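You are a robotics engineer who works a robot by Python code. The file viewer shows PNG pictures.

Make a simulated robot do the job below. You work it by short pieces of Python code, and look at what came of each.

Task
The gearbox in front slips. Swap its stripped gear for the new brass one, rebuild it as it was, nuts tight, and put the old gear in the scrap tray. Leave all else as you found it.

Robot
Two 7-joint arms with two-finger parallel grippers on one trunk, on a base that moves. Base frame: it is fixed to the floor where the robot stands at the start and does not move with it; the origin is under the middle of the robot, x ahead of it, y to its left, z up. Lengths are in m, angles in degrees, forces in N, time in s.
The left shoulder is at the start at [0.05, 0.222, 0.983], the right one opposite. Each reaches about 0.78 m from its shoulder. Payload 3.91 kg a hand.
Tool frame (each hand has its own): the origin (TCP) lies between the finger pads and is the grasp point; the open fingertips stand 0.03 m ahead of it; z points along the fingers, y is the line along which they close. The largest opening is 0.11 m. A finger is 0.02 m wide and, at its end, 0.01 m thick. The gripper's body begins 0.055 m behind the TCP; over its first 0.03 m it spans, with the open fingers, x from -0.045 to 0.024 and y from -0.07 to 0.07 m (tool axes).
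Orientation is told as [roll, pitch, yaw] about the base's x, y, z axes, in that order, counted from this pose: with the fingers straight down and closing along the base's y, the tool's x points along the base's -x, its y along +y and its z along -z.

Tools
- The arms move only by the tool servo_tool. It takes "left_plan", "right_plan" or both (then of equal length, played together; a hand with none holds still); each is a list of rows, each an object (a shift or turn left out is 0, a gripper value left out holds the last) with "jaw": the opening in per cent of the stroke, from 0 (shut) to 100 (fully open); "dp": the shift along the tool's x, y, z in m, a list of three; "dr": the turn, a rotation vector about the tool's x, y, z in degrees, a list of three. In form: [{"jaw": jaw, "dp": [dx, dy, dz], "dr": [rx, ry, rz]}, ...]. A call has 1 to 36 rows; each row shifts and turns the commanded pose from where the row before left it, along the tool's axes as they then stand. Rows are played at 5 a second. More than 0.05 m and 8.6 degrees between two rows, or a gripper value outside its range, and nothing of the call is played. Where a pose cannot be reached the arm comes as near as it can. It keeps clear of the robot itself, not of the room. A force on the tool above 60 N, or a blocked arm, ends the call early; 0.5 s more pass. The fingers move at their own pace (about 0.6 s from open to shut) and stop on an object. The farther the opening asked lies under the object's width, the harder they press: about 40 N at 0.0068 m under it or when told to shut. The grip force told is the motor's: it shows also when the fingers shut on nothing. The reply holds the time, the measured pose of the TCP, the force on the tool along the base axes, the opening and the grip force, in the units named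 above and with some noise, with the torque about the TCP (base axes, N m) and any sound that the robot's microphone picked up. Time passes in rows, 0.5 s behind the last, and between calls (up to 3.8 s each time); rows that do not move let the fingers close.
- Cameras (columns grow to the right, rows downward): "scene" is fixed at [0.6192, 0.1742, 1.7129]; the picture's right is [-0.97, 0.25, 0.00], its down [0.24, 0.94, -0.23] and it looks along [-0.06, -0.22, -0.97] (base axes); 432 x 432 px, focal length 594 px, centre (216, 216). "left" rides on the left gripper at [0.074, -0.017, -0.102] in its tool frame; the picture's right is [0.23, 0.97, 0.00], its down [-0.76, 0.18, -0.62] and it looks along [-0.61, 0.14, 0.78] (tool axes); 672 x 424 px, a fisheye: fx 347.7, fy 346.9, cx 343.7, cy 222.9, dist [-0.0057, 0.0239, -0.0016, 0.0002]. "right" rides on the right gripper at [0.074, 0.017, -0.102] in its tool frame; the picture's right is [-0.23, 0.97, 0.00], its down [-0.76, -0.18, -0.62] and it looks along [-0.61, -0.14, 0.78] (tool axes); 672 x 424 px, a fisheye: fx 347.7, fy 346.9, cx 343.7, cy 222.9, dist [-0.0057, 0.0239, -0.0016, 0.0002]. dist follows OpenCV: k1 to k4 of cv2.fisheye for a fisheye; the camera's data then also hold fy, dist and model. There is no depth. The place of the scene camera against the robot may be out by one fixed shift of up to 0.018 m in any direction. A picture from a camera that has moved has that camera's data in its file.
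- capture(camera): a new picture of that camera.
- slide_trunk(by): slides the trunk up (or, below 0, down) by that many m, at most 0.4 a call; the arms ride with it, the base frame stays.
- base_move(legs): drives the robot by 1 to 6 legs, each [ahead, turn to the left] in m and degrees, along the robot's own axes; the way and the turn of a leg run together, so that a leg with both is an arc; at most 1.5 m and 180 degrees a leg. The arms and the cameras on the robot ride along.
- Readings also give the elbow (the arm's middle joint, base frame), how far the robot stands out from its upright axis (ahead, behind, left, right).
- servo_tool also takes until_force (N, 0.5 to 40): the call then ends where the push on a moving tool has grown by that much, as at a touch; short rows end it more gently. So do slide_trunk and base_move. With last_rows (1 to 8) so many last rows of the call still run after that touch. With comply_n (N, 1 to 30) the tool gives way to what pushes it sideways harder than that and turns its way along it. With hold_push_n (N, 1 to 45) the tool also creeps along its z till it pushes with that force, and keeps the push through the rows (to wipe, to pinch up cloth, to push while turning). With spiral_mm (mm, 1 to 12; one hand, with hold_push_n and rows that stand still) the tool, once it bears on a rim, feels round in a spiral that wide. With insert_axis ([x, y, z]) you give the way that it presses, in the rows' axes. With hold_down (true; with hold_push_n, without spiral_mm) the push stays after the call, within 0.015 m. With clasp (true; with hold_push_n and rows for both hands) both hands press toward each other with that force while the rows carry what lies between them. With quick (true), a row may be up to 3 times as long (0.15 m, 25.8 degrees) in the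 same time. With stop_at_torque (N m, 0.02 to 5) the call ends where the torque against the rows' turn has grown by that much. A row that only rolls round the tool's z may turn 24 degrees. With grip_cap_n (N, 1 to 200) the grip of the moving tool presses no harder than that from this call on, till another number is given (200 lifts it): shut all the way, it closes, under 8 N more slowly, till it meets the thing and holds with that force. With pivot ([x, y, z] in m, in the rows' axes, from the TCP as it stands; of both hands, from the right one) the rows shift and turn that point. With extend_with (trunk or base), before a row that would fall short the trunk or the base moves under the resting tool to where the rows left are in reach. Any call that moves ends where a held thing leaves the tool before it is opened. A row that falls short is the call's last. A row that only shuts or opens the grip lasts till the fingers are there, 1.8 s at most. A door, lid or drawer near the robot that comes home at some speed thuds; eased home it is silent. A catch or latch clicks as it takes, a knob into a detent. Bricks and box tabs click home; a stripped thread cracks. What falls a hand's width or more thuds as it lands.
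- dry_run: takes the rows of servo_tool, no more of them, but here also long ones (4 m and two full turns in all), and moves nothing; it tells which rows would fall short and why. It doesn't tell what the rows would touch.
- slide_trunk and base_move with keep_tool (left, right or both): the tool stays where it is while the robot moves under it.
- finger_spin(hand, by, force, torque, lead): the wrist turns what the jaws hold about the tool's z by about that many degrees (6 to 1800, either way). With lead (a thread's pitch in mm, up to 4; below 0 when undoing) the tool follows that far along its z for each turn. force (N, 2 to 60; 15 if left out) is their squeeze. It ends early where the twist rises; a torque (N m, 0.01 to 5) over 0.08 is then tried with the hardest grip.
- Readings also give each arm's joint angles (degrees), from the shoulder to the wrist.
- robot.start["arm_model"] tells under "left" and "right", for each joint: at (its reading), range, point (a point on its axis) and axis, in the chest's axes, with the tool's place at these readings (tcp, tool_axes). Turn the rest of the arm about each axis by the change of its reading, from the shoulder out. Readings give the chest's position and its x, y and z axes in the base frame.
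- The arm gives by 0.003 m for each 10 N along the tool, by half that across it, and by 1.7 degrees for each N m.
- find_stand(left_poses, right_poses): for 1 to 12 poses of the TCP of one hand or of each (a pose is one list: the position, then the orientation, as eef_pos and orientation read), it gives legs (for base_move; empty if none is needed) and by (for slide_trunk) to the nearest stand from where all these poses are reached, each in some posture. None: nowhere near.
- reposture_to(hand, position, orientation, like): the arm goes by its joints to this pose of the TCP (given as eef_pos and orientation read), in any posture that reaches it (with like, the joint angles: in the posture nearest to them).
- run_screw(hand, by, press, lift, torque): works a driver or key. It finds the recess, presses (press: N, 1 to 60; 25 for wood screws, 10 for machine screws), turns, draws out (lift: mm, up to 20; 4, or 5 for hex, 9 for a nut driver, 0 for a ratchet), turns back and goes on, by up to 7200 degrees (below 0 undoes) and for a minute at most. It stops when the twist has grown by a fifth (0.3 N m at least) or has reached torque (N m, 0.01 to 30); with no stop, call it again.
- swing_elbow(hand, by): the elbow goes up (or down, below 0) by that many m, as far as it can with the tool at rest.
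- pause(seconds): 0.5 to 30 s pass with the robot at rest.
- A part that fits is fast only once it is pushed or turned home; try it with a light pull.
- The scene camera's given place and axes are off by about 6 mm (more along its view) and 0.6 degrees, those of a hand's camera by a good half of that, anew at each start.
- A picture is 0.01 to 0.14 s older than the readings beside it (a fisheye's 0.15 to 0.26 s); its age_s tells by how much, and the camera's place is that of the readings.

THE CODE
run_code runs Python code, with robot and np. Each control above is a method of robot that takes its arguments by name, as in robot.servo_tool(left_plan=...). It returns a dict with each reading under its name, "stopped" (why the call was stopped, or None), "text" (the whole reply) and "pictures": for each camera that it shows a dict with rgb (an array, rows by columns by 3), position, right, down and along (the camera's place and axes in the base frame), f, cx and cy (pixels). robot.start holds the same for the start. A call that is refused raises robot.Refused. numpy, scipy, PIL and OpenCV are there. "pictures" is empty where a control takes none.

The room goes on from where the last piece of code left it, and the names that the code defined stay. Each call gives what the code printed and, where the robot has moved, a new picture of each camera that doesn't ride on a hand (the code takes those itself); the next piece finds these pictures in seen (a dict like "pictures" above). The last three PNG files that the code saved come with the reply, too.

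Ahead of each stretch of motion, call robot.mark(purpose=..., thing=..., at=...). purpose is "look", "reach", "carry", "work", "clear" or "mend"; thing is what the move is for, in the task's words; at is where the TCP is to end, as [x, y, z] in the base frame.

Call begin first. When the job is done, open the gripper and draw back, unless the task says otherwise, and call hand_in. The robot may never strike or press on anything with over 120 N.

Request:
begin()

```text
The code runs in /workdir/runs/start0.
time_s: 0.0
left_eef_pos: [0.3413, 0.2127, 1.127]
left_orientation: [0.1, 0.0, 0.0]
left_force: [-0.1, -0.7, 0.8]
left_torque: [0.03, 0.01, -0.01]
left_finger_gap: 0.1101
left_finger_force: 0.1
left_joint angles: [-12.8, 145.9, 46.8, 89.8, 146.4, -104.4, 38.5]
left_elbow: [0.1161, 0.3777, 1.2287]
right_eef_pos: [0.3921, -0.0966, 1.1287]
right_orientation: [0.0, 0.0, 0.0]
right_force: [0.1, -0.7, -0.3]
right_torque: [-0.04, 0.01, 0.01]
right_finger_gap: 0.1101
right_finger_force: 0.0
right_joint angles: [135.0, 21.3, -90.9, 73.1, -51.8, 115.2, -119.6]
right_elbow: [0.251, -0.3113, 1.1847]
trunk travel left (down, up): [-0.225, 0.257]
robot x, y, heading: [-0.0007, 0.0011, -0.1]
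stands out: [0.438, 0.293, 0.452, 0.374]
chest position: [-0.0005, -0.0003, 0.9818]
chest axes: [[1.0, 0.0, 0.0], [0.0, 1.0, 0.0], [0.0, 0.0, 1.0]]
at 0 s; pictures: scene
```

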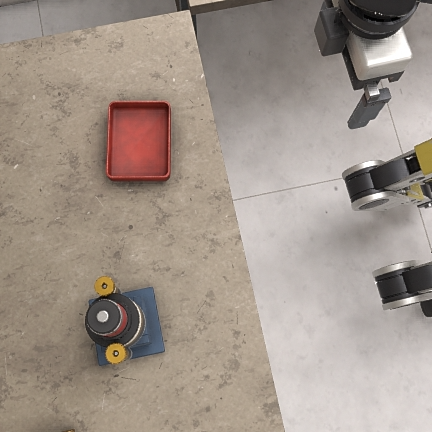

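```python
from PIL import Image
import json
print({k:v for k,v in robot.start.items() if k not in ('pictures',)})
def save(p,name,scale=1,crop=None):
    im=Image.fromarray(np.asarray(p['rgb']).astype('uint8'))
    if crop: im=im.crop(crop)
    if scale!=1: im=im.resize((int(im.width*scale),int(im.height*scale)),Image.LANCZOS)
    im.save(name)
P={}
for c in ['scene','left','right']:
    r=robot.capture(camera=c)
    p=r['pictures'][c]; P[c]=p
    print(c,{k:v for k,v in p.items() if k!='rgb'})
save(P['scene'],'s.png',2.5);save(P['left'],'l.png',1.5);save(P['right'],'r.png',1.5)
```

```text
{'stopped': None, 'text': 'time_s: 0.0\nleft_eef_pos: [0.3413, 0.2127, 1.127]\nleft_orientation: [0.1, 0.0, 0.0]\nleft_force: [-0.1, -0.7, 0.8]\nleft_torque: [0.03, 0.01, -0.01]\nleft_finger_gap: 0.1101\nleft_finger_force: 0.1\nleft_joint angles: [-12.8, 145.9, 46.8, 89.8, 146.4, -104.4, 38.5]\nleft_elbow: [0.1161, 0.3777, 1.2287]\nright_eef_pos: [0.3921, -0.0966, 1.1287]\nright_orientation: [0.0, 0.0, 0.0]\nright_force: [0.1, -0.7, -0.3]\nright_torque: [-0.04, 0.01, 0.01]\nright_finger_gap: 0.1101\nright_finger_force: 0.0\nright_joint angles: [135.0, 21.3, -90.9, 73.1, -51.8, 115.2, -119.6]\nright_elbow: [0.251, -0.3113, 1.1847]\ntrunk travel left (down, up): [-0.225, 0.257]\nrobot x, y, heading: [-0.0007, 0.0011, -0.1]\nstands out: [0.438, 0.293, 0.452, 0.374]\nchest position: [-0.0005, -0.0003, 0.9818]\nchest axes: [[1.0, 0.0, 0.0], [0.0, 1.0, 0.0], [0.0, 0.0, 1.0]]', 'time_s': 0.0, 'left_eef_pos': [0.3413, 0.2127, 1.127], 'left_orientation': [0.1, 0.0, 0.0], 'left_force': [-0.1, -0.7, 0.8], 'left_torque': [0.03, 0.01, -0.01], 'left_finger_gap': 0.1101, 'left_finger_force': 0.1, 'left_joint angles': [-12.8, 145.9, 46.8, 89.8, 146.4, -104.4, 38.5], 'left_elbow': [0.1161, 0.3777, 1.2287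], 'right_eef_pos': [0.3921, -0.0966, 1.1287], 'right_orientation': [0.0, 0.0, 0.0], 'right_force': [0.1, -0.7, -0.3], 'right_torque': [-0.04, 0.01, 0.01], 'right_finger_gap': 0.1101, 'right_finger_force': 0.0, 'right_joint angles': [135.0, 21.3, -90.9, 73.1, -51.8, 115.2, -119.6], 'right_elbow': [0.251, -0.3113, 1.1847], 'trunk travel left (down, up)': [-0.225, 0.257], 'robot x, y, heading': [-0.0007, 0.0011, -0.1], 'stands out': [0.438, 0.293, 0.452, 0.374], 'chest position': [-0.0005, -0.0003, 0.9818], 'chest axes': [[1.0, 0.0, 0.0], [0.0, 1.0, 0.0], [0.0, 0.0, 1.0]], 'arm_model': {'left': {'at': [-12.77, 145.93, 46.8, 89.8, 146.42, -104.43, 38.49], 'range': [[-66.0, 170.0], [-23.0, 147.0], [-147.0, 147.0], [2.0, 144.0], [-164.0, 164.0], [-115.0, 115.0], [-172.0, 172.0]], 'point': [[0.05, 0.1578, 0.0], [0.05, 0.2222, 0.0], [0.0663, 0.2723, 0.0721], [0.1197, 0.3769, 0.2454], [0.1932, 0.3326, 0.2845], [0.3417, 0.2148, 0.3334], [0.3418, 0.2148, 0.2784]], 'axis': [[0.0, -1.0, 0.0], [0.9753, 0.0, -0.221], [-0.1831, -0.5602, -0.8079], [0.6261, 0.5671, -0.5351], [-0.7586, 0.6018, -0.2497], [-0.6214, -0.7835, -0.0006], [-0.0007, -0.0002, 1.0]], 'slides': [False, False, False, False, False, False, False], 'tcp': [0.3419, 0.2148, 0.1434], 'tool_axes': [[-1.0, -0.0013, -0.0007], [-0.0013, 1.0, 0.0002], [0.0007, 0.0002, -1.0]]}, 'right': {'at': [134.96, 21.25, -90.93, 73.14, -51.82, 115.16, -119.61], 'range': [[-66.0, 170.0], [-23.0, 147.0], [-147.0, 147.0], [2.0, 144.0], [-164.0, 164.0], [-115.0, 115.0], [-172.0, 172.0]], 'point': [[0.05, -0.1578, 0.0], [0.05, -0.2222, 0.0], [0.1089, -0.2546, 0.0588], [0.2516, -0.3115, 0.2009], [0.3039, -0.2513, 0.2512], [0.3916, -0.0972, 0.3345], [0.3916, -0.0972, 0.2795]], 'axis': [[0.0, -1.0, 0.0], [0.7066, 0.0, -0.7076], [0.6595, -0.3625, 0.6586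], [-0.7024, 0.0151, 0.7116], [0.4476, 0.7867, 0.4251], [-0.8692, 0.4944, 0.0003], [-0.0003, 0.0001, -1.0]], 'slides': [False, False, False, False, False, False, False], 'tcp': [0.3915, -0.0972, 0.1445], 'tool_axes': [[-1.0, 0.0004, 0.0003], [0.0004, 1.0, 0.0001], [-0.0003, 0.0001, -1.0]]}}}
scene {'position': array([0.6192, 0.1742, 1.7129]), 'right': array([-0.9693,  0.246 ,  0.    ]), 'down': array([ 0.2394,  0.9434, -0.2296]), 'along': array([-0.0565, -0.2225, -0.9733]), 'f': 593.5, 'cx': 216.0, 'cy': 216.0, 'age_s': 0.028}
left {'position': array([0.2681, 0.1964, 1.229 ]), 'right': array([-0.2276,  0.9737,  0.0012]), 'down': array([0.7613, 0.1772, 0.6237]), 'along': array([ 0.6071,  0.1428, -0.7817]), 'f': 347.7, 'cx': 343.7, 'cy': 222.9, 'fy': 346.9, 'dist': array([-0.0057,  0.0239, -0.0016,  0.0002]), 'model': 'fisheye', 'age_s': 0.185}
right {'position': array([ 0.3175, -0.0797,  1.2307]), 'right': array([2.275e-01, 9.738e-01, 2.000e-04]), 'down': array([ 0.7619, -0.1781,  0.6227]), 'along': array([ 0.6064, -0.1414, -0.7825]), 'f': 347.7, 'cx': 343.7, 'cy': 222.9, 'fy': 346.9, 'dist': array([-0.0057,  0.0239, -0.0016,  0.0002]), 'model': 'fisheye', 'age_s': 0.157}
at 0 s; pictures: s.png, l.png, r.png
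```

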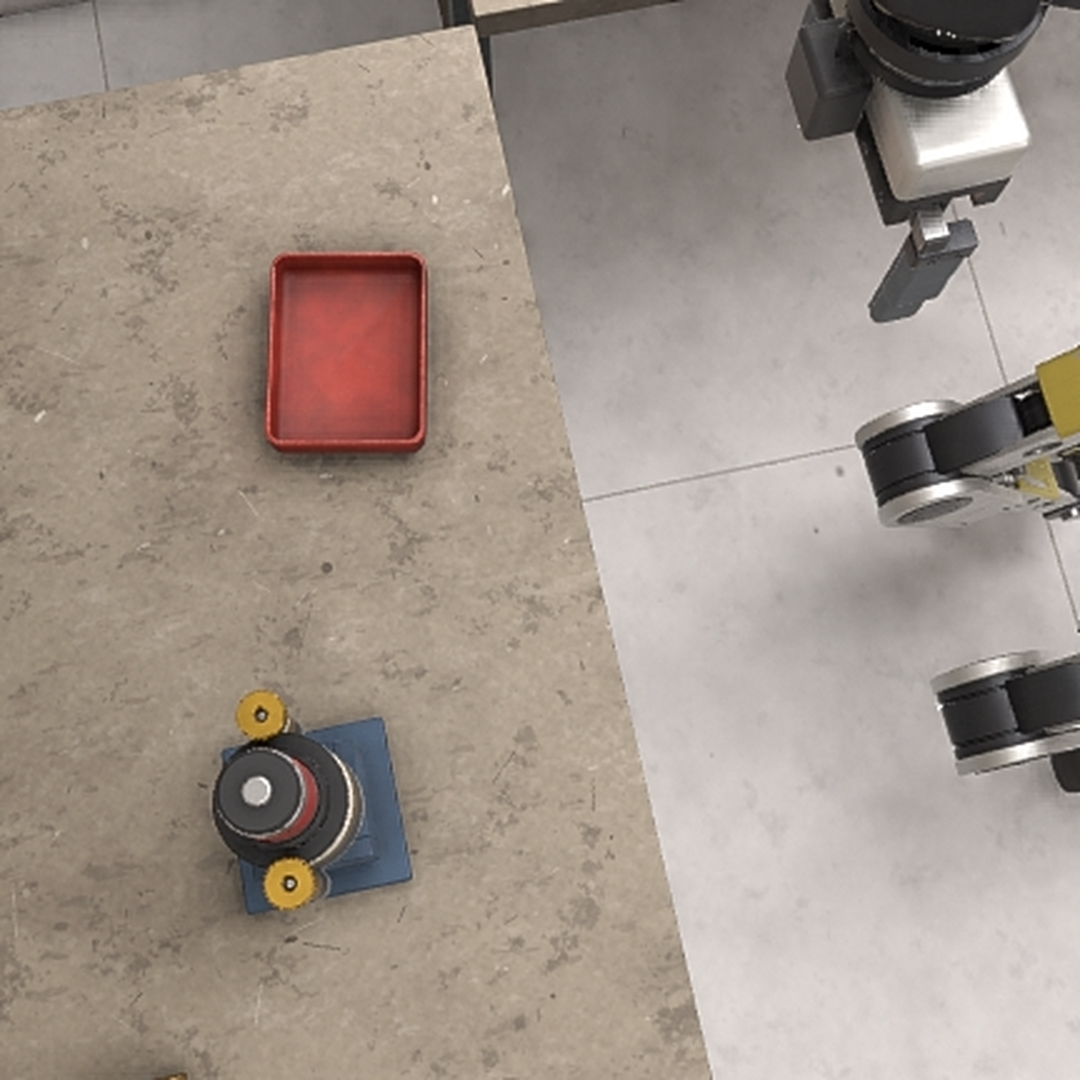

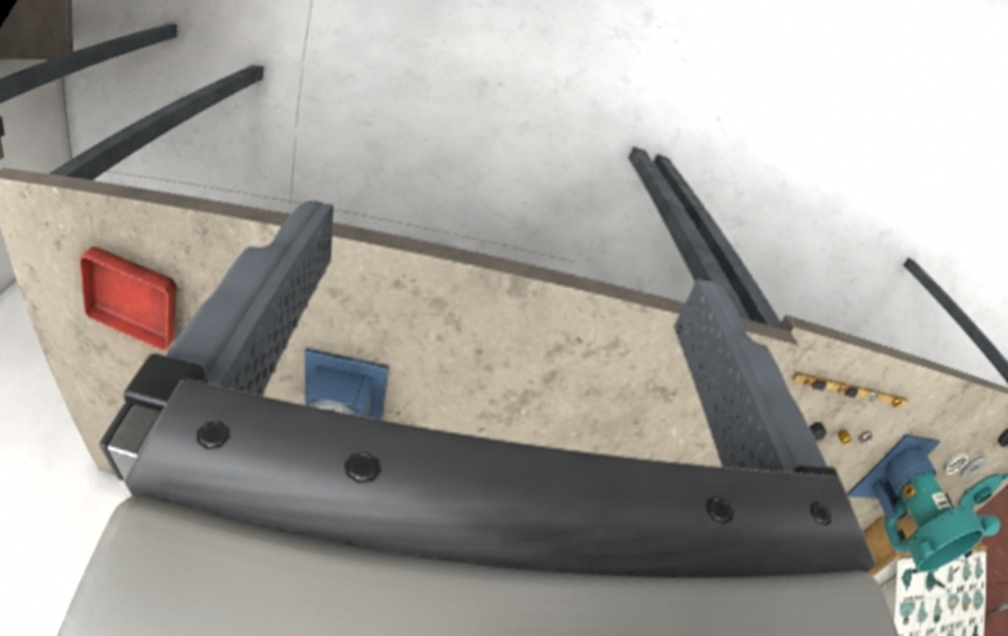

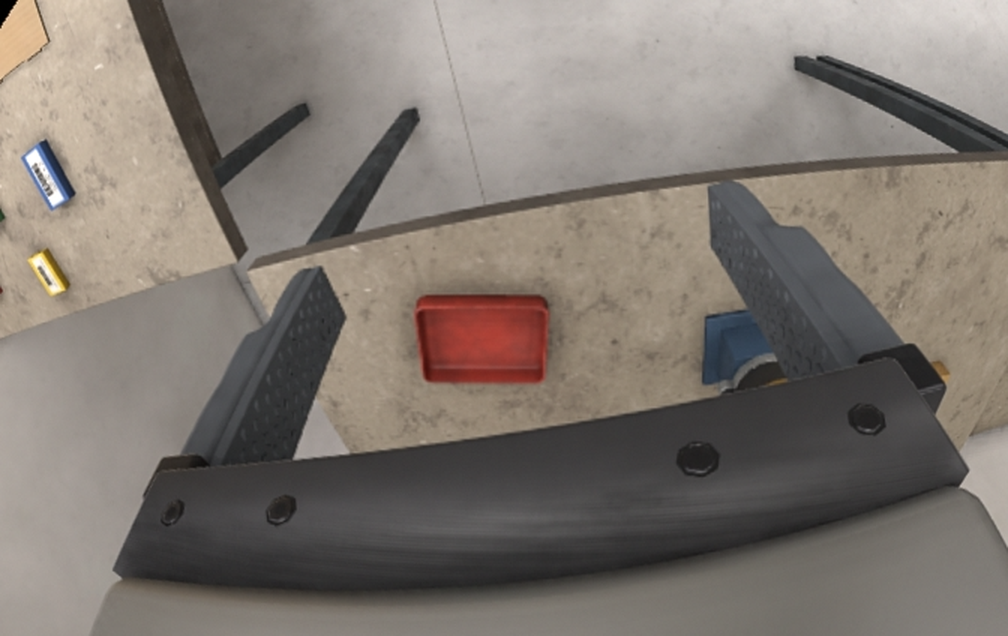

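```python
import cv2
from scipy.spatial.transform import Rotation as Rot
def ray(p,u,v):
    if p.get('model')=='fisheye':
        K=np.array([[p['f'],0,p['cx']],[0,p['fy'],p['cy']],[0,0,1.]])
        x=(u-p['cx'])/p['f']; y=(v-p['cy'])/p['fy']; td=np.hypot(x,y); k=p['dist']; t=td
        for i in range(20):
            t-= (t*(1+k[0]*t**2+k[1]*t**4+k[2]*t**6+k[3]*t**8)-td)/(1+3*k[0]*t**2+5*k[1]*t**4+7*k[2]*t**6+9*k[3]*t**8)
        s=np.sin(t)/max(td,1e-9)
        d=p['right']*x*s+p['down']*y*s+p['along']*np.cos(t)
    else:
        d=p['right']*(u-p['cx'])/p['f']+p['down']*(v-p['cy'])/p['f']+p['along']
    return np.array(p['position']),d/np.linalg.norm(d)
def proj(p,X):
    d=np.asarray(X,float)-p['position']; x,y,z=d@p['right'],d@p['down'],d@p['along']
    if p.get('model')=='fisheye':
        r=np.hypot(x,y); t=np.arctan2(r,z); k=p['dist']; td=t*(1+k[0]*t**2+k[1]*t**4+k[2]*t**6+k[3]*t**8)
        return np.stack([p['cx']+p['f']*td*x/r,p['cy']+p['fy']*td*y/r],-1)
    return np.stack([p['cx']+p['f']*x/z,p['cy']+p['f']*y/z],-1)
def atz(p,u,v,z):
    o,d=ray(p,u,v); return o+d*(z-o[2])/d[2]
def tri(obs):
    A=np.zeros((3,3));b=np.zeros(3);R=[]
    for p,u,v in obs:
        o,d=ray(p,u,v);M=np.eye(3)-np.outer(d,d);A+=M;b+=M@o;R.append((o,M))
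    X=np.linalg.solve(A,b);return X.round(4),[round(float(np.linalg.norm(M@(X-o))),4) for o,M in R]
S0,L0,R0=P['scene'],P['left'],P['right']
print(tri([(S0,411/2.5,879/2.5),(L0,389/1.5,365/1.5)]))
print(tri([(S0,382/2.5,717/2.5),(L0,306/1.5,349/1.5),(R0,706/1.5,316/1.5)]))
print(tri([(S0,474/2.5,26/2.5),(R0,247/1.5,270/1.5)]))
save(S0,'s.png',8,(60,260,190,390))
save(S0,'s2.png',8,(20,392,130,432))
save(L0,'l.png',5,(500,200,672,424))
```

```text
(array([0.6938, 0.1461, 0.7825]), [0.0024, 0.0024])
(array([0.6857, 0.0477, 0.7893]), [0.0031, 0.0042, 0.0043])
(array([ 0.5153, -0.426 ,  0.7701]), [0.008, 0.008])
at 0 s; pictures: s.png, s2.png, l.png
```

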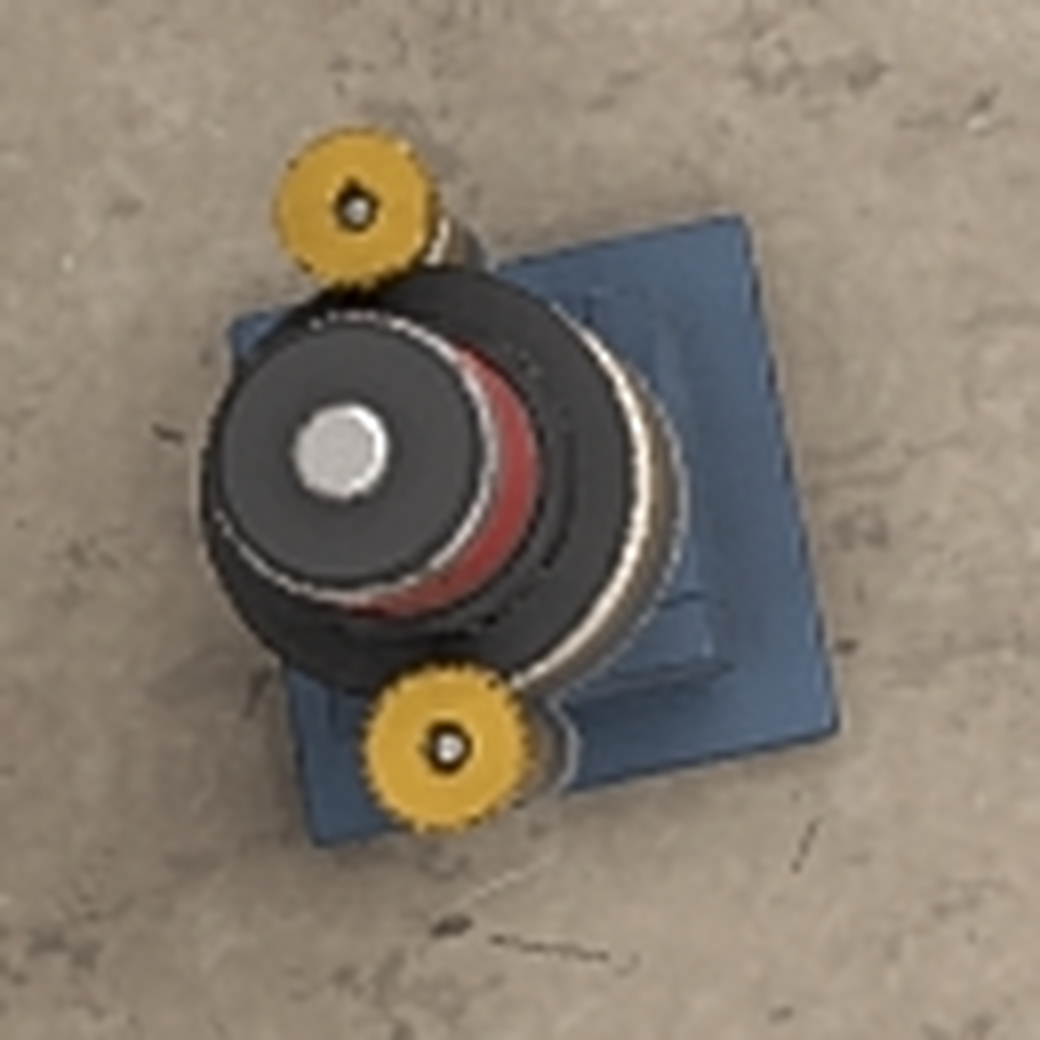

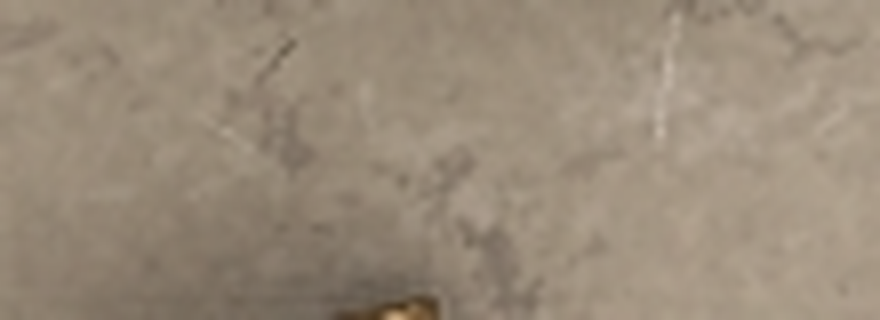

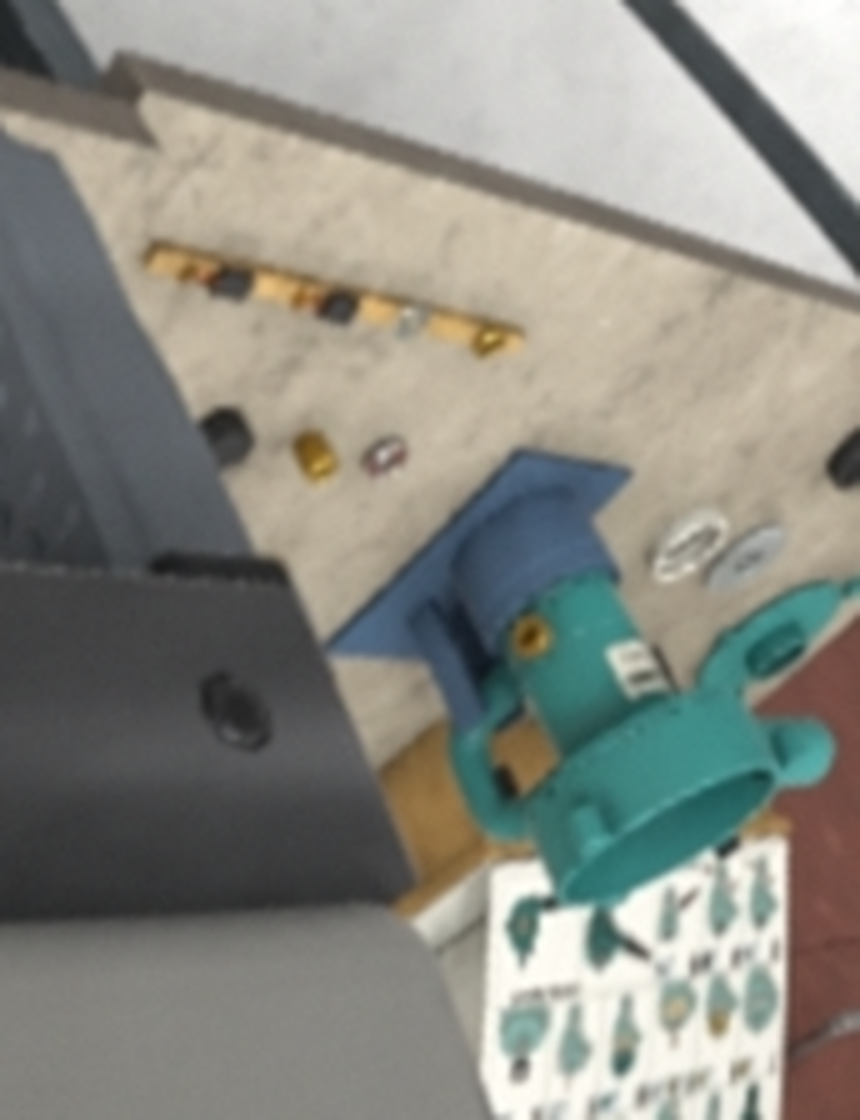

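```python
for n,(u,v,z) in dict(e1=(474/2.5,26/2.5,.78),e2=(712/2.5,1079/2.5,.78),tray=(347/2.5,350/2.5,.8),gear=(68,431,.8),base=(126.5,326,.785),top=(102.5,316,.98),nutR=(104.5,286,.925),nutL=(116,353.5,.925),wheel=(860/2.5,460/2.5,0.07),wheel2=(935/2.5,710/2.5,0.07)).items():
    print(n,atz(S0,u,v,z).round(3))
r=robot.find_stand(left_poses=[[0.745,0.14,0.94,0,0,0],[0.745,0.095,1.1,0,0,0],[0.86,0.29,0.81,0,0,0]],right_poses=[[0.745,0.05,0.94,0,0,0],[0.745,0.095,1.1,0,0,0],[0.63,-0.2,0.83,0,0,0]])
print(r['text'])
```

```text
e1 [ 0.519 -0.411  0.78 ]
e2 [0.547 0.305 0.78 ]
tray [ 0.657 -0.189  0.8  ]
gear [0.854 0.224 0.8  ]
base [0.742 0.097 0.785]
top [0.742 0.094 0.98 ]
nutR [0.74  0.05  0.925]
nutL [0.744 0.139 0.925]
wheel [ 0.143 -0.202  0.07 ]
wheel2 [0.147 0.094 0.07 ]
legs: [[0.0, 11.3], [0.3824, 0.0], [0.0, -11.3]]
by: 0.1
at 0 s; pictures: scene
```

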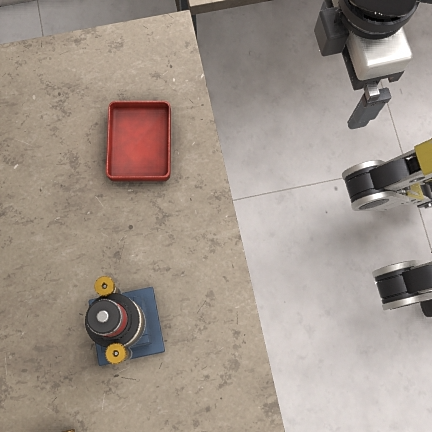

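```python
from scipy.optimize import least_squares
AM=robot.start['arm_model']
R00=np.diag([-1.,1,-1])
def ori2R(o): return Rot.from_euler('xyz',o,degrees=True).as_matrix()@R00
def R2ori(R): return Rot.from_matrix(R@R00.T).as_euler('xyz',degrees=True)
def fk(h,q):
    m=AM[h]; R=np.eye(3); t=np.zeros(3); pts=[]
    for i in range(7):
        a=np.array(m['axis'][i]);a=a/np.linalg.norm(a); p=np.array(m['point'][i])
        pts.append(R@p+t)
        Ri=Rot.from_rotvec(a*np.radians(q[i]-m['at'][i])).as_matrix()
        t=t+R@(p-Ri@p); R=R@Ri
    return R@np.array(m['tcp'])+t, R@np.array(m['tool_axes']).T, pts
def ik(h,pos,R,chest,q0=None,w=0.002):
    m=AM[h]; rg=np.array(m['range']); q0=np.clip(np.array(m['at'] if q0 is None else q0,float),rg[:,0]+.5,rg[:,1]-.5)
    mid=rg.mean(1); half=(rg[:,1]-rg[:,0])/2
    def f(q):
        p,Rr,_=fk(h,q)
        return np.r_[(p+chest-pos)*10,Rot.from_matrix(Rr@R.T).as_rotvec()*2,w*10*((q-mid)/half)**3]
    s=least_squares(f,q0,bounds=(rg[:,0],rg[:,1]))
    return s.x.round(0),round(float(np.linalg.norm(s.fun[:6])),3),(fk(h,s.x)[2][3]+chest).round(2)
for ch in ([0.32,0,0.982],[0.32,0,1.10],[0.32,0,1.2]):
    print(ch)
    for h,p in [('left',[0.745,0.14,0.94]),('left',[0.745,0.095,1.1]),('left',[0.86,0.25,0.81]),('right',[0.745,0.05,0.94]),('right',[0.745,0.095,1.1]),('right',[0.657,-0.19,0.83])]:
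        for yaw in (0,90,-90):
            print(h,p,yaw,*ik(h,np.array(p),ori2R([0,0,yaw]),np.array(ch)))
```

```text
[0.32, 0, 0.982]
left [0.745, 0.14, 0.94] 0 [-49. 147.  65.  99. 123. -85.  57.] 0.0 [0.57 0.37 1.14]
left [0.745, 0.14, 0.94] 90 [-49. 147.  63.  99. 123. -84. 146.] 0.001 [0.57 0.37 1.15]
left [0.745, 0.14, 0.94] -90 [-49. 147.  65.  99. 123. -85. -33.] 0.0 [0.57 0.37 1.14]
left [0.745, 0.095, 1.1] 0 [ -50.  147.   90.   87.  124. -103.   60.] 0.481 [0.57 0.37 1.15]
left [0.745, 0.095, 1.1] 90 [ -50.  147.   90.   87.  124. -103.  150.] 0.481 [0.57 0.37 1.15]
left [0.745, 0.095, 1.1] -90 [ -50.  147.   90.   87.  124. -103.  -30.] 0.481 [0.57 0.37 1.15]
left [0.86, 0.25, 0.81] 0 [-66. 147.  51.  74. 117. -73.  30.] 0.001 [0.61 0.37 1.08]
left [0.86, 0.25, 0.81] 90 [-66. 147.  51.  74. 117. -73. 120.] 0.001 [0.61 0.37 1.08]
left [0.86, 0.25, 0.81] -90 [-66. 147.  51.  74. 117. -73. -60.] 0.001 [0.61 0.37 1.08]
right [0.745, 0.05, 0.94] 0 [ 118.    3.  -99.   76.  -61.   90. -109.] 0.0 [ 0.63 -0.22  1.12]
right [0.745, 0.05, 0.94] 90 [  95.    3.  -68.   88.  -90.  111. -172.] 0.56 [ 0.67 -0.22  1.01]
right [0.745, 0.05, 0.94] -90 [ 119.    3. -100.   76.  -60.   89.  -20.] 0.0 [ 0.63 -0.22  1.12]
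right [0.745, 0.095, 1.1] 0 [ 131.  -20.  -97.   26.  -52.  114. -127.] 0.002 [ 0.58 -0.1   1.16]
right [0.745, 0.095, 1.1] 90 [ 113.   -6.  -60.   67.  -81.  115. -172.] 0.832 [ 0.64 -0.17  1.11]
right [0.745, 0.095, 1.1] -90 [132. -20. -99.  26. -50. 114. -38.] 0.002 [ 0.57 -0.1   1.16]
right [0.657, -0.19, 0.83] 0 [ 106.   56. -100.  128.  -81.   87. -108.] 0.0 [ 0.55 -0.46  1.03]
right [0.657, -0.19, 0.83] 90 [  79.   46.  -68.  134.  -90.  111. -172.] 0.592 [ 0.59 -0.42  0.95]
right [0.657, -0.19, 0.83] -90 [ 107.   56. -100.  128.  -80.   87.  -18.] 0.0 [ 0.55 -0.46  1.03]
[0.32, 0, 1.1]
left [0.745, 0.14, 0.94] 0 [-59. 147.  57. 106. 112. -70.  61.] 0.0 [0.6  0.37 1.22]
left [0.745, 0.14, 0.94] 90 [-59. 147.  57. 106. 112. -70. 151.] 0.001 [0.6  0.37 1.22]
left [0.745, 0.14, 0.94] -90 [-59. 147.  57. 106. 112. -70. -29.] 0.0 [0.6  0.37 1.22]
left [0.745, 0.095, 1.1] 0 [-63. 147.  90.  96. 114. -98.  66.] 0.199 [0.6  0.37 1.22]
left [0.745, 0.095, 1.1] 90 [-63. 147.  90.  96. 114. -98. 156.] 0.199 [0.6  0.37 1.22]
left [0.745, 0.095, 1.1] -90 [-63. 147.  90.  96. 114. -98. -24.] 0.2 [0.6  0.37 1.22]
left [0.86, 0.25, 0.81] 0 [-66. 147.  32.  85. 120. -45.  31.] 0.388 [0.61 0.38 1.19]
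left [0.86, 0.25, 0.81] 90 [-66. 147.  32.  85. 120. -45. 121.] 0.388 [0.61 0.38 1.19]
left [0.86, 0.25, 0.81] -90 [-66. 147.  32.  85. 120. -45. -59.] 0.388 [0.61 0.38 1.19]
right [0.745, 0.05, 0.94] 0 [ 103.    4. -100.   83.  -76.   82. -103.] 0.0 [ 0.66 -0.22  1.16]
right [0.745, 0.05, 0.94] 90 [  97.    7.  -93.   95.  -90.   87. -172.] 0.492 [ 0.67 -0.24  1.14]
right [0.745, 0.05, 0.94] -90 [ 103.    4. -101.   83.  -75.   82.  -13.] 0.0 [ 0.66 -0.22  1.17]
right [0.745, 0.095, 1.1] 0 [ 122.   -8.  -98.   60.  -57.   96. -113.] 0.0 [ 0.62 -0.16  1.25]
right [0.745, 0.095, 1.1] 90 [  99.   -5.  -64.   78.  -90.  113. -172.] 0.619 [ 0.66 -0.18  1.15]
right [0.745, 0.095, 1.1] -90 [122.  -8. -99.  60. -56.  95. -23.] 0.0 [ 0.62 -0.16  1.25]
right [0.657, -0.19, 0.83] 0 [  82.   55.  -99.  126. -103.   80. -107.] 0.0 [ 0.55 -0.45  1.07]
right [0.657, -0.19, 0.83] 90 [ 121.   32. -147.  132. -103.   47. -172.] 0.313 [ 0.6  -0.37  1.22]
right [0.657, -0.19, 0.83] -90 [  81.   55.  -98.  126. -103.   81.  -17.] 0.0 [ 0.55 -0.46  1.07]
[0.32, 0, 1.2]
left [0.745, 0.14, 0.94] 0 [-66. 147.  47. 109. 102. -53.  65.] 0.193 [0.61 0.37 1.29]
left [0.745, 0.14, 0.94] 90 [-66. 147.  47. 109. 102. -53. 155.] 0.193 [0.61 0.37 1.29]
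left [0.745, 0.14, 0.94] -90 [-66. 147.  47. 109. 102. -53. -25.] 0.193 [0.61 0.37 1.29]
left [0.745, 0.095, 1.1] 0 [-66. 147.  77. 103. 109. -84.  67.] 0.118 [0.61 0.37 1.3 ]
left [0.745, 0.095, 1.1] 90 [-66. 147.  77. 103. 109. -84. 157.] 0.118 [0.61 0.37 1.3 ]
left [0.745, 0.095, 1.1] -90 [-66. 147.  77. 103. 109. -84. -23.] 0.118 [0.61 0.37 1.3 ]
left [0.86, 0.25, 0.81] 0 [-66. 147.  21.  93. 117. -26.  35.] 0.986 [0.61 0.38 1.29]
left [0.86, 0.25, 0.81] 90 [-66. 147.  21.  93. 117. -26. 125.] 0.986 [0.61 0.38 1.29]
left [0.86, 0.25, 0.81] -90 [-66. 147.  21.  93. 117. -26. -55.] 0.986 [0.61 0.38 1.29]
right [0.745, 0.05, 0.94] 0 [  88.    4. -101.   82.  -90.   79. -102.] 0.0 [ 0.67 -0.22  1.19]
right [0.745, 0.05, 0.94] 90 [ 100.    2. -115.   93.  -90.   64. -172.] 0.428 [ 0.67 -0.21  1.24]
right [0.745, 0.05, 0.94] -90 [  88.    4. -101.   82.  -90.   79.  -12.] 0.0 [ 0.67 -0.22  1.19]
right [0.745, 0.095, 1.1] 0 [ 110.   -5.  -98.   71.  -68.   87. -106.] 0.0 [ 0.65 -0.18  1.3 ]
right [0.745, 0.095, 1.1] 90 [  97.   -1.  -81.   85.  -90.   97. -172.] 0.534 [ 0.66 -0.2   1.24]
right [0.745, 0.095, 1.1] -90 [110.  -5. -99.  71. -67.  87. -16.] 0.0 [ 0.65 -0.18  1.3 ]
right [0.657, -0.19, 0.83] 0 [  64.   51.  -98.  117. -118.   73. -109.] 0.0 [ 0.55 -0.44  1.11]
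right [0.657, -0.19, 0.83] 90 [ 102.   31. -147.  120. -115.   43. -172.] 0.168 [ 0.63 -0.37  1.24]
right [0.657, -0.19, 0.83] -90 [  62.   52.  -95.  117. -118.   75.  -20.] 0.0 [ 0.55 -0.44  1.1 ]
at 0 s; pictures: none, as the robot has not moved
```

```python
def shifted(p,d):
    q=dict(p); q['position']=p['position']+np.array(d); return q
for d in ([0.33,0.0,0],[0.33,0.053,0],[0.33,0.08,0],[0.30,0.053,0]):
    print(d)
    for n,X in dict(top=[.742,.095,.98],nR=[.74,.05,.925],nL=[.744,.139,.925],base=[.742,.097,.785],gear=[.86,.25,.8]).items():
        print('  ',n,proj(shifted(L0,d),X).round(0),proj(shifted(R0,d),X).round(0))
for ch in ([0.33,0.053,1.03],[0.33,0.053,1.08]):
    print(ch)
    for h,p in [('left',[0.745,0.14,0.94]),('left',[0.745,0.095,1.0]),('left',[0.86,0.25,0.81]),('right',[0.745,0.05,0.94]),('right',[0.745,0.14,0.94]),('right',[0.745,0.095,1.1]),('right',[0.657,-0.19,0.83]),('right',[0.86,0.25,0.81])]:
        for yaw in (0,-90):
            print(h,p,yaw,*ik(h,np.array(p),ori2R([0,0,yaw]),np.array(ch)))
```

```text
[0.33, 0.0, 0]
   top [187. 147.] [575.  84.]
   nR [167. 115.] [503.  69.]
   nL [251. 131.] [581.  66.]
   base [245.  83.] [493.  41.]
   gear [338. 183.] [588. 114.]
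[0.33, 0.053, 0]
   top [134. 139.] [521.  89.]
   nR [123. 109.] [450.  75.]
   nL [199. 123.] [536.  69.]
   base [208.  78.] [455.  45.]
   gear [302. 176.] [560. 117.]
[0.33, 0.08, 0]
   top [109. 136.] [491.  93.]
   nR [102. 107.] [421.  80.]
   nL [175. 119.] [512.  72.]
   base [189.  75.] [435.  48.]
   gear [284. 172.] [545. 119.]
[0.3, 0.053, 0]
   top [137. 168.] [521. 123.]
   nR [125. 135.] [453. 105.]
   nL [199. 149.] [536.  98.]
   base [206.  98.] [457.  67.]
   gear [299. 193.] [559. 135.]
[0.33, 0.053, 1.03]
left [0.745, 0.14, 0.94] 0 [-66. 147.  80. 105. 110. -85.  70.] 0.137 [0.62 0.42 1.13]
left [0.745, 0.14, 0.94] -90 [-66. 147.  80. 105. 110. -85. -20.] 0.138 [0.62 0.42 1.13]
left [0.745, 0.095, 1.0] 0 [-66. 147.  90. 104. 112. -88.  72.] 0.471 [0.62 0.42 1.14]
left [0.745, 0.095, 1.0] -90 [-66. 147.  90. 104. 112. -88. -18.] 0.471 [0.62 0.42 1.14]
left [0.86, 0.25, 0.81] 0 [-66. 147.  48.  86. 114. -60.  40.] 0.242 [0.62 0.42 1.12]
left [0.86, 0.25, 0.81] -90 [-66. 147.  48.  86. 114. -60. -50.] 0.242 [0.62 0.42 1.12]
right [0.745, 0.05, 0.94] 0 [ 114.   14. -100.   91.  -67.   85. -106.] 0.0 [ 0.65 -0.22  1.15]
right [0.745, 0.05, 0.94] -90 [ 115.   14. -102.   91.  -66.   85.  -16.] 0.0 [ 0.65 -0.22  1.15]
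right [0.745, 0.14, 0.94] 0 [ 112.   -3.  -98.   75.  -66.   87. -104.] 0.0 [ 0.66 -0.13  1.14]
right [0.745, 0.14, 0.94] -90 [113.  -3. -99.  75. -66.  86. -15.] 0.0 [ 0.65 -0.13  1.14]
right [0.745, 0.095, 1.1] 0 [ 131.    0.  -99.   63.  -50.  101. -116.] 0.0 [ 0.61 -0.15  1.22]
right [0.745, 0.095, 1.1] -90 [ 132.   -0. -101.   63.  -48.  100.  -27.] 0.0 [ 0.6  -0.15  1.23]
right [0.657, -0.19, 0.83] 0 [  93.   68.  -95.  131.  -91.   87. -117.] 0.0 [ 0.51 -0.44  1.03]
right [0.657, -0.19, 0.83] -90 [ 93.  68. -95. 131. -91.  87. -27.] 0.0 [ 0.51 -0.44  1.03]
right [0.86, 0.25, 0.81] 0 [  86.  -23.  -90.   34.  -94.   78. -123.] 0.494 [ 0.65 -0.03  1.01]
right [0.86, 0.25, 0.81] -90 [ 86. -23. -90.  34. -94.  78. -33.] 0.493 [ 0.65 -0.03  1.01]
[0.33, 0.053, 1.08]
left [0.745, 0.14, 0.94] 0 [-66. 147.  71. 108. 107. -76.  70.] 0.17 [0.62 0.42 1.18]
left [0.745, 0.14, 0.94] -90 [-66. 147.  71. 108. 107. -76. -20.] 0.17 [0.62 0.42 1.18]
left [0.745, 0.095, 1.0] 0 [-66. 147.  82. 107. 110. -81.  73.] 0.44 [0.62 0.42 1.18]
left [0.745, 0.095, 1.0] -90 [-66. 147.  82. 107. 110. -81. -17.] 0.44 [0.62 0.42 1.18]
left [0.86, 0.25, 0.81] 0 [-66. 147.  40.  90. 113. -49.  41.] 0.426 [0.62 0.43 1.17]
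left [0.86, 0.25, 0.81] -90 [-66. 147.  40.  90. 113. -49. -49.] 0.426 [0.62 0.43 1.17]
right [0.745, 0.05, 0.94] 0 [ 107.   14. -101.   94.  -74.   82. -103.] 0.0 [ 0.66 -0.22  1.16]
right [0.745, 0.05, 0.94] -90 [ 108.   14. -102.   94.  -73.   82.  -13.] 0.0 [ 0.66 -0.22  1.17]
right [0.745, 0.14, 0.94] 0 [ 105.   -2.  -99.   78.  -73.   84. -102.] 0.0 [ 0.67 -0.14  1.15]
right [0.745, 0.14, 0.94] -90 [ 106.   -2. -100.   78.  -72.   84.  -12.] 0.0 [ 0.67 -0.14  1.16]
right [0.745, 0.095, 1.1] 0 [ 126.    3.  -99.   72.  -54.   95. -112.] 0.0 [ 0.62 -0.16  1.25]
right [0.745, 0.095, 1.1] -90 [ 127.    3. -100.   72.  -53.   94.  -23.] 0.0 [ 0.62 -0.16  1.26]
right [0.657, -0.19, 0.83] 0 [  81.   67.  -94.  130. -100.   83. -117.] 0.0 [ 0.51 -0.44  1.06]
right [0.657, -0.19, 0.83] -90 [  80.   67.  -93.  130. -100.   83.  -27.] 0.0 [ 0.51 -0.44  1.06]
right [0.86, 0.25, 0.81] 0 [  80.  -23.  -90.   33.  -99.   74. -123.] 0.522 [ 0.64 -0.03  1.03]
right [0.86, 0.25, 0.81] -90 [ 80. -23. -90.  33. -99.  74. -33.] 0.521 [ 0.64 -0.03  1.03]
at 0 s; pictures: none, as the robot has not moved
```

```python
def show(r,keys=None):
    print(r['text'])
def cap(c):
    return robot.capture(camera=c)['pictures'][c]
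robot.mark(purpose='reach',thing='gearbox',at=[0.72,-0.045,1.129])
r=robot.base_move(legs=[[0.168,18],[0.168,-18]]); show(r)
L1,R1,S1=cap('left'),cap('right'),cap('scene')
save(L1,'l.png',2);save(R1,'r.png',2)
```

```text
time_s: 2.7
left_eef_pos: [0.6672, 0.2708, 1.1265]
left_orientation: [0.0, 0.0, 0.2]
left_force: [-0.1, -0.2, -0.3]
left_torque: [-0.03, 0.0, -0.01]
left_finger_gap: 0.1101
left_finger_force: 0.0
left_joint angles: [-12.8, 146.0, 46.8, 89.7, 146.4, -104.5, 38.4]
left_elbow: [0.4437, 0.4306, 1.2282]
right_eef_pos: [0.7187, -0.0419, 1.1282]
right_orientation: [0.0, 0.1, 0.1]
right_force: [0.0, -0.3, 0.4]
right_torque: [-0.01, 0.01, 0.0]
right_finger_gap: 0.1101
right_finger_force: 0.1
right_joint angles: [134.9, 21.3, -90.9, 73.2, -51.8, 115.2, -119.6]
right_elbow: [0.5797, -0.2553, 1.185]
trunk travel left (down, up): [-0.225, 0.257]
robot x, y, heading: [0.3259, 0.0551, 0.1]
stands out: [0.438, 0.293, 0.452, 0.374]
chest position: [0.3263, 0.053, 0.9833]
chest axes: [[1.0, 0.0046, -0.0002], [-0.0046, 1.0, 0.0], [0.0002, 0.0, 1.0]]
at 3 s; pictures: scene, l.png, r.png
```

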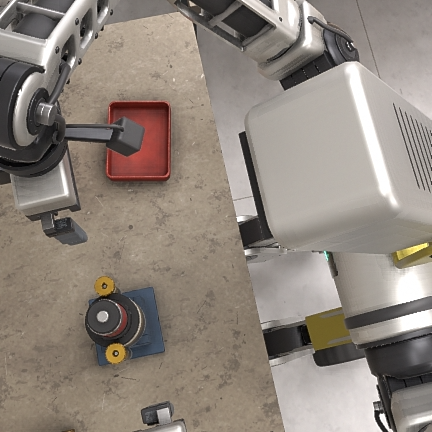

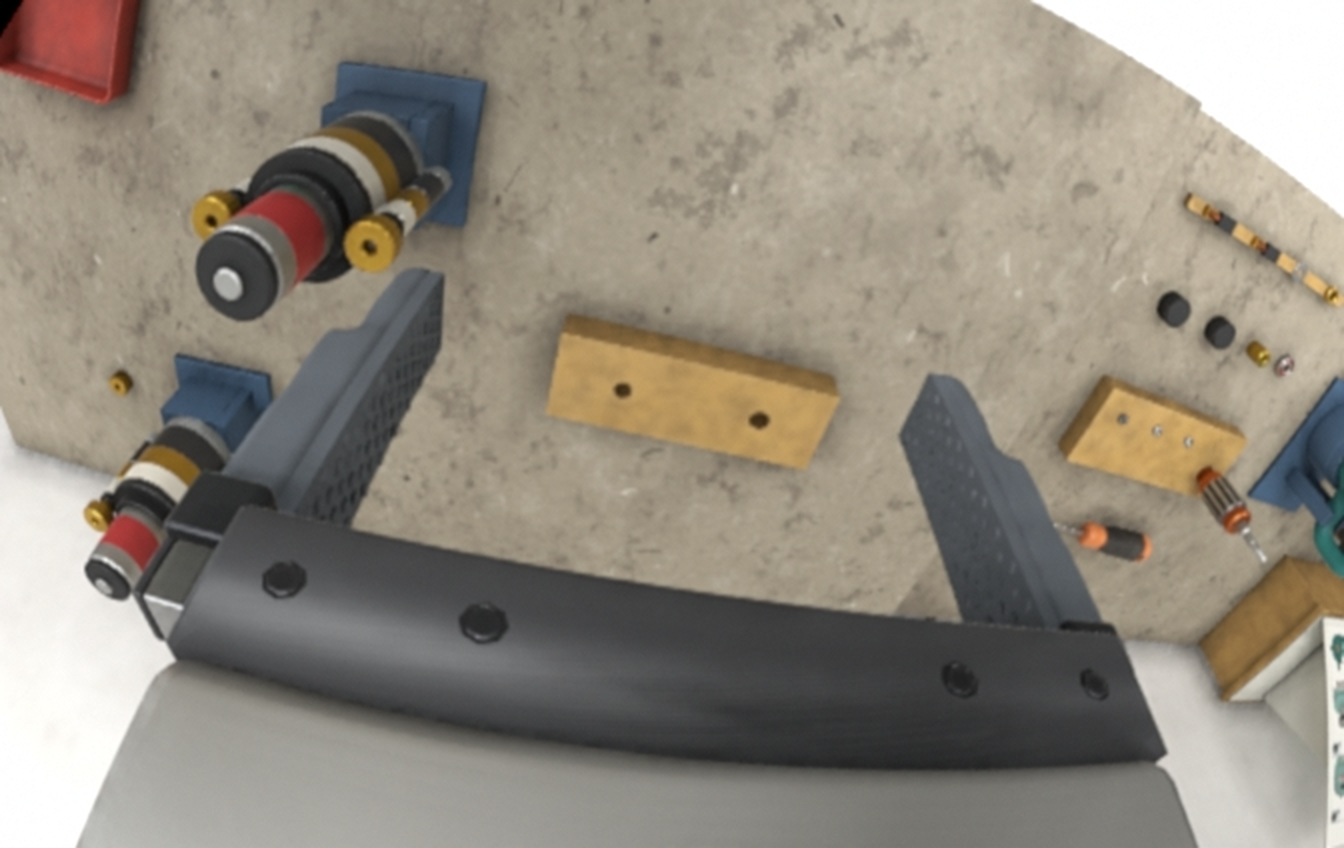

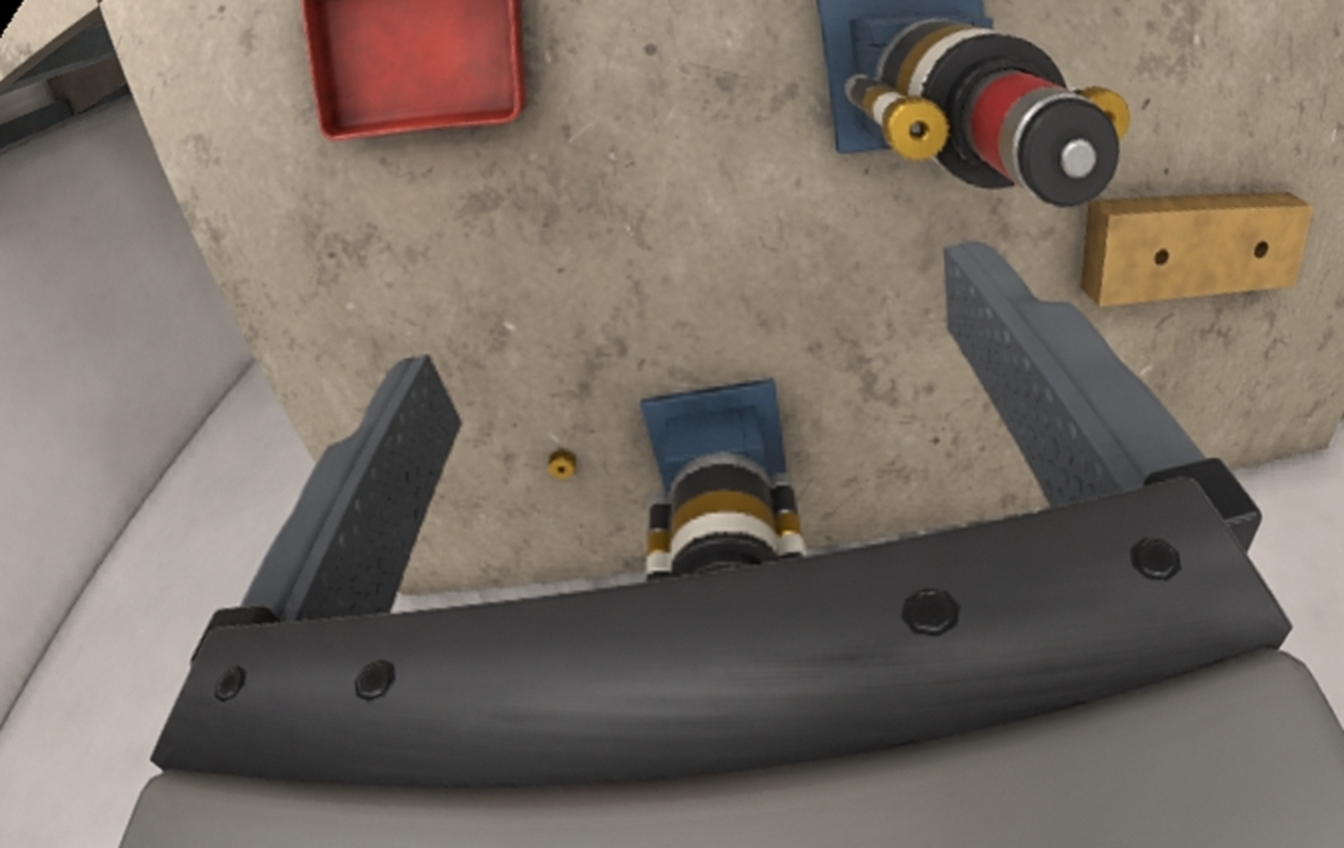

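```python
save(L1,'l.png',7,(85,20,255,175));save(R1,'r.png',7,(400,0,580,115));save(R1,'r2.png',7,(255,180,415,300))
print('top',tri([(L1,228/2,284/2),(R1,1078/2,158/2),(S1,102.5,316.2)]))
print('nR',tri([(L1,211/2,219/2),(R1,918/2,128/2),(S1,104.5,286)]))
print('nL',tri([(L1,369/2,246/2),(S1,116,353.5)]))
print('gear',tri([(L1,119/2,384/2),(R1,562/2,467/2)]))
print('h1',tri([(L1,622/2,390/2),(R1,1161/2,257/2)]))
print('h2',tri([(L1,759/2,420/2),(R1,1261/2,249/2)]))
print('tray',tri([(L1,108/2,101/2),(R1,520/2,121/2)]))
print('base2',tri([(L1,177/2,354/2),(R1,641/2,401/2)]),tri([(L1,270/2,373/2),(R1,774/2,379/2)]))
```

```text
top (array([0.7282, 0.0979, 1.0082]), [0.0025, 0.007, 0.0087])
nR (array([0.7265, 0.0539, 0.9539]), [0.0029, 0.0074, 0.0094])
nL (array([0.7371, 0.1368, 0.943 ]), [0.005, 0.005])
gear (array([ 0.9842, -0.2111,  0.7914]), [0.0004, 0.0004])
h1 (array([0.8624, 0.2704, 0.8318]), [0.0006, 0.0006])
h2 (array([0.8647, 0.3694, 0.8329]), [0.0003, 0.0003])
tray (array([ 0.7036, -0.1404,  0.8152]), [0.0024, 0.0024])
base2 (array([ 0.9384, -0.1295,  0.7864]), [0.0011, 0.0011]) (array([ 0.9363, -0.0248,  0.7923]), [0.0003, 0.0003])
at 3 s; pictures: l.png, r.png, r2.png
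```

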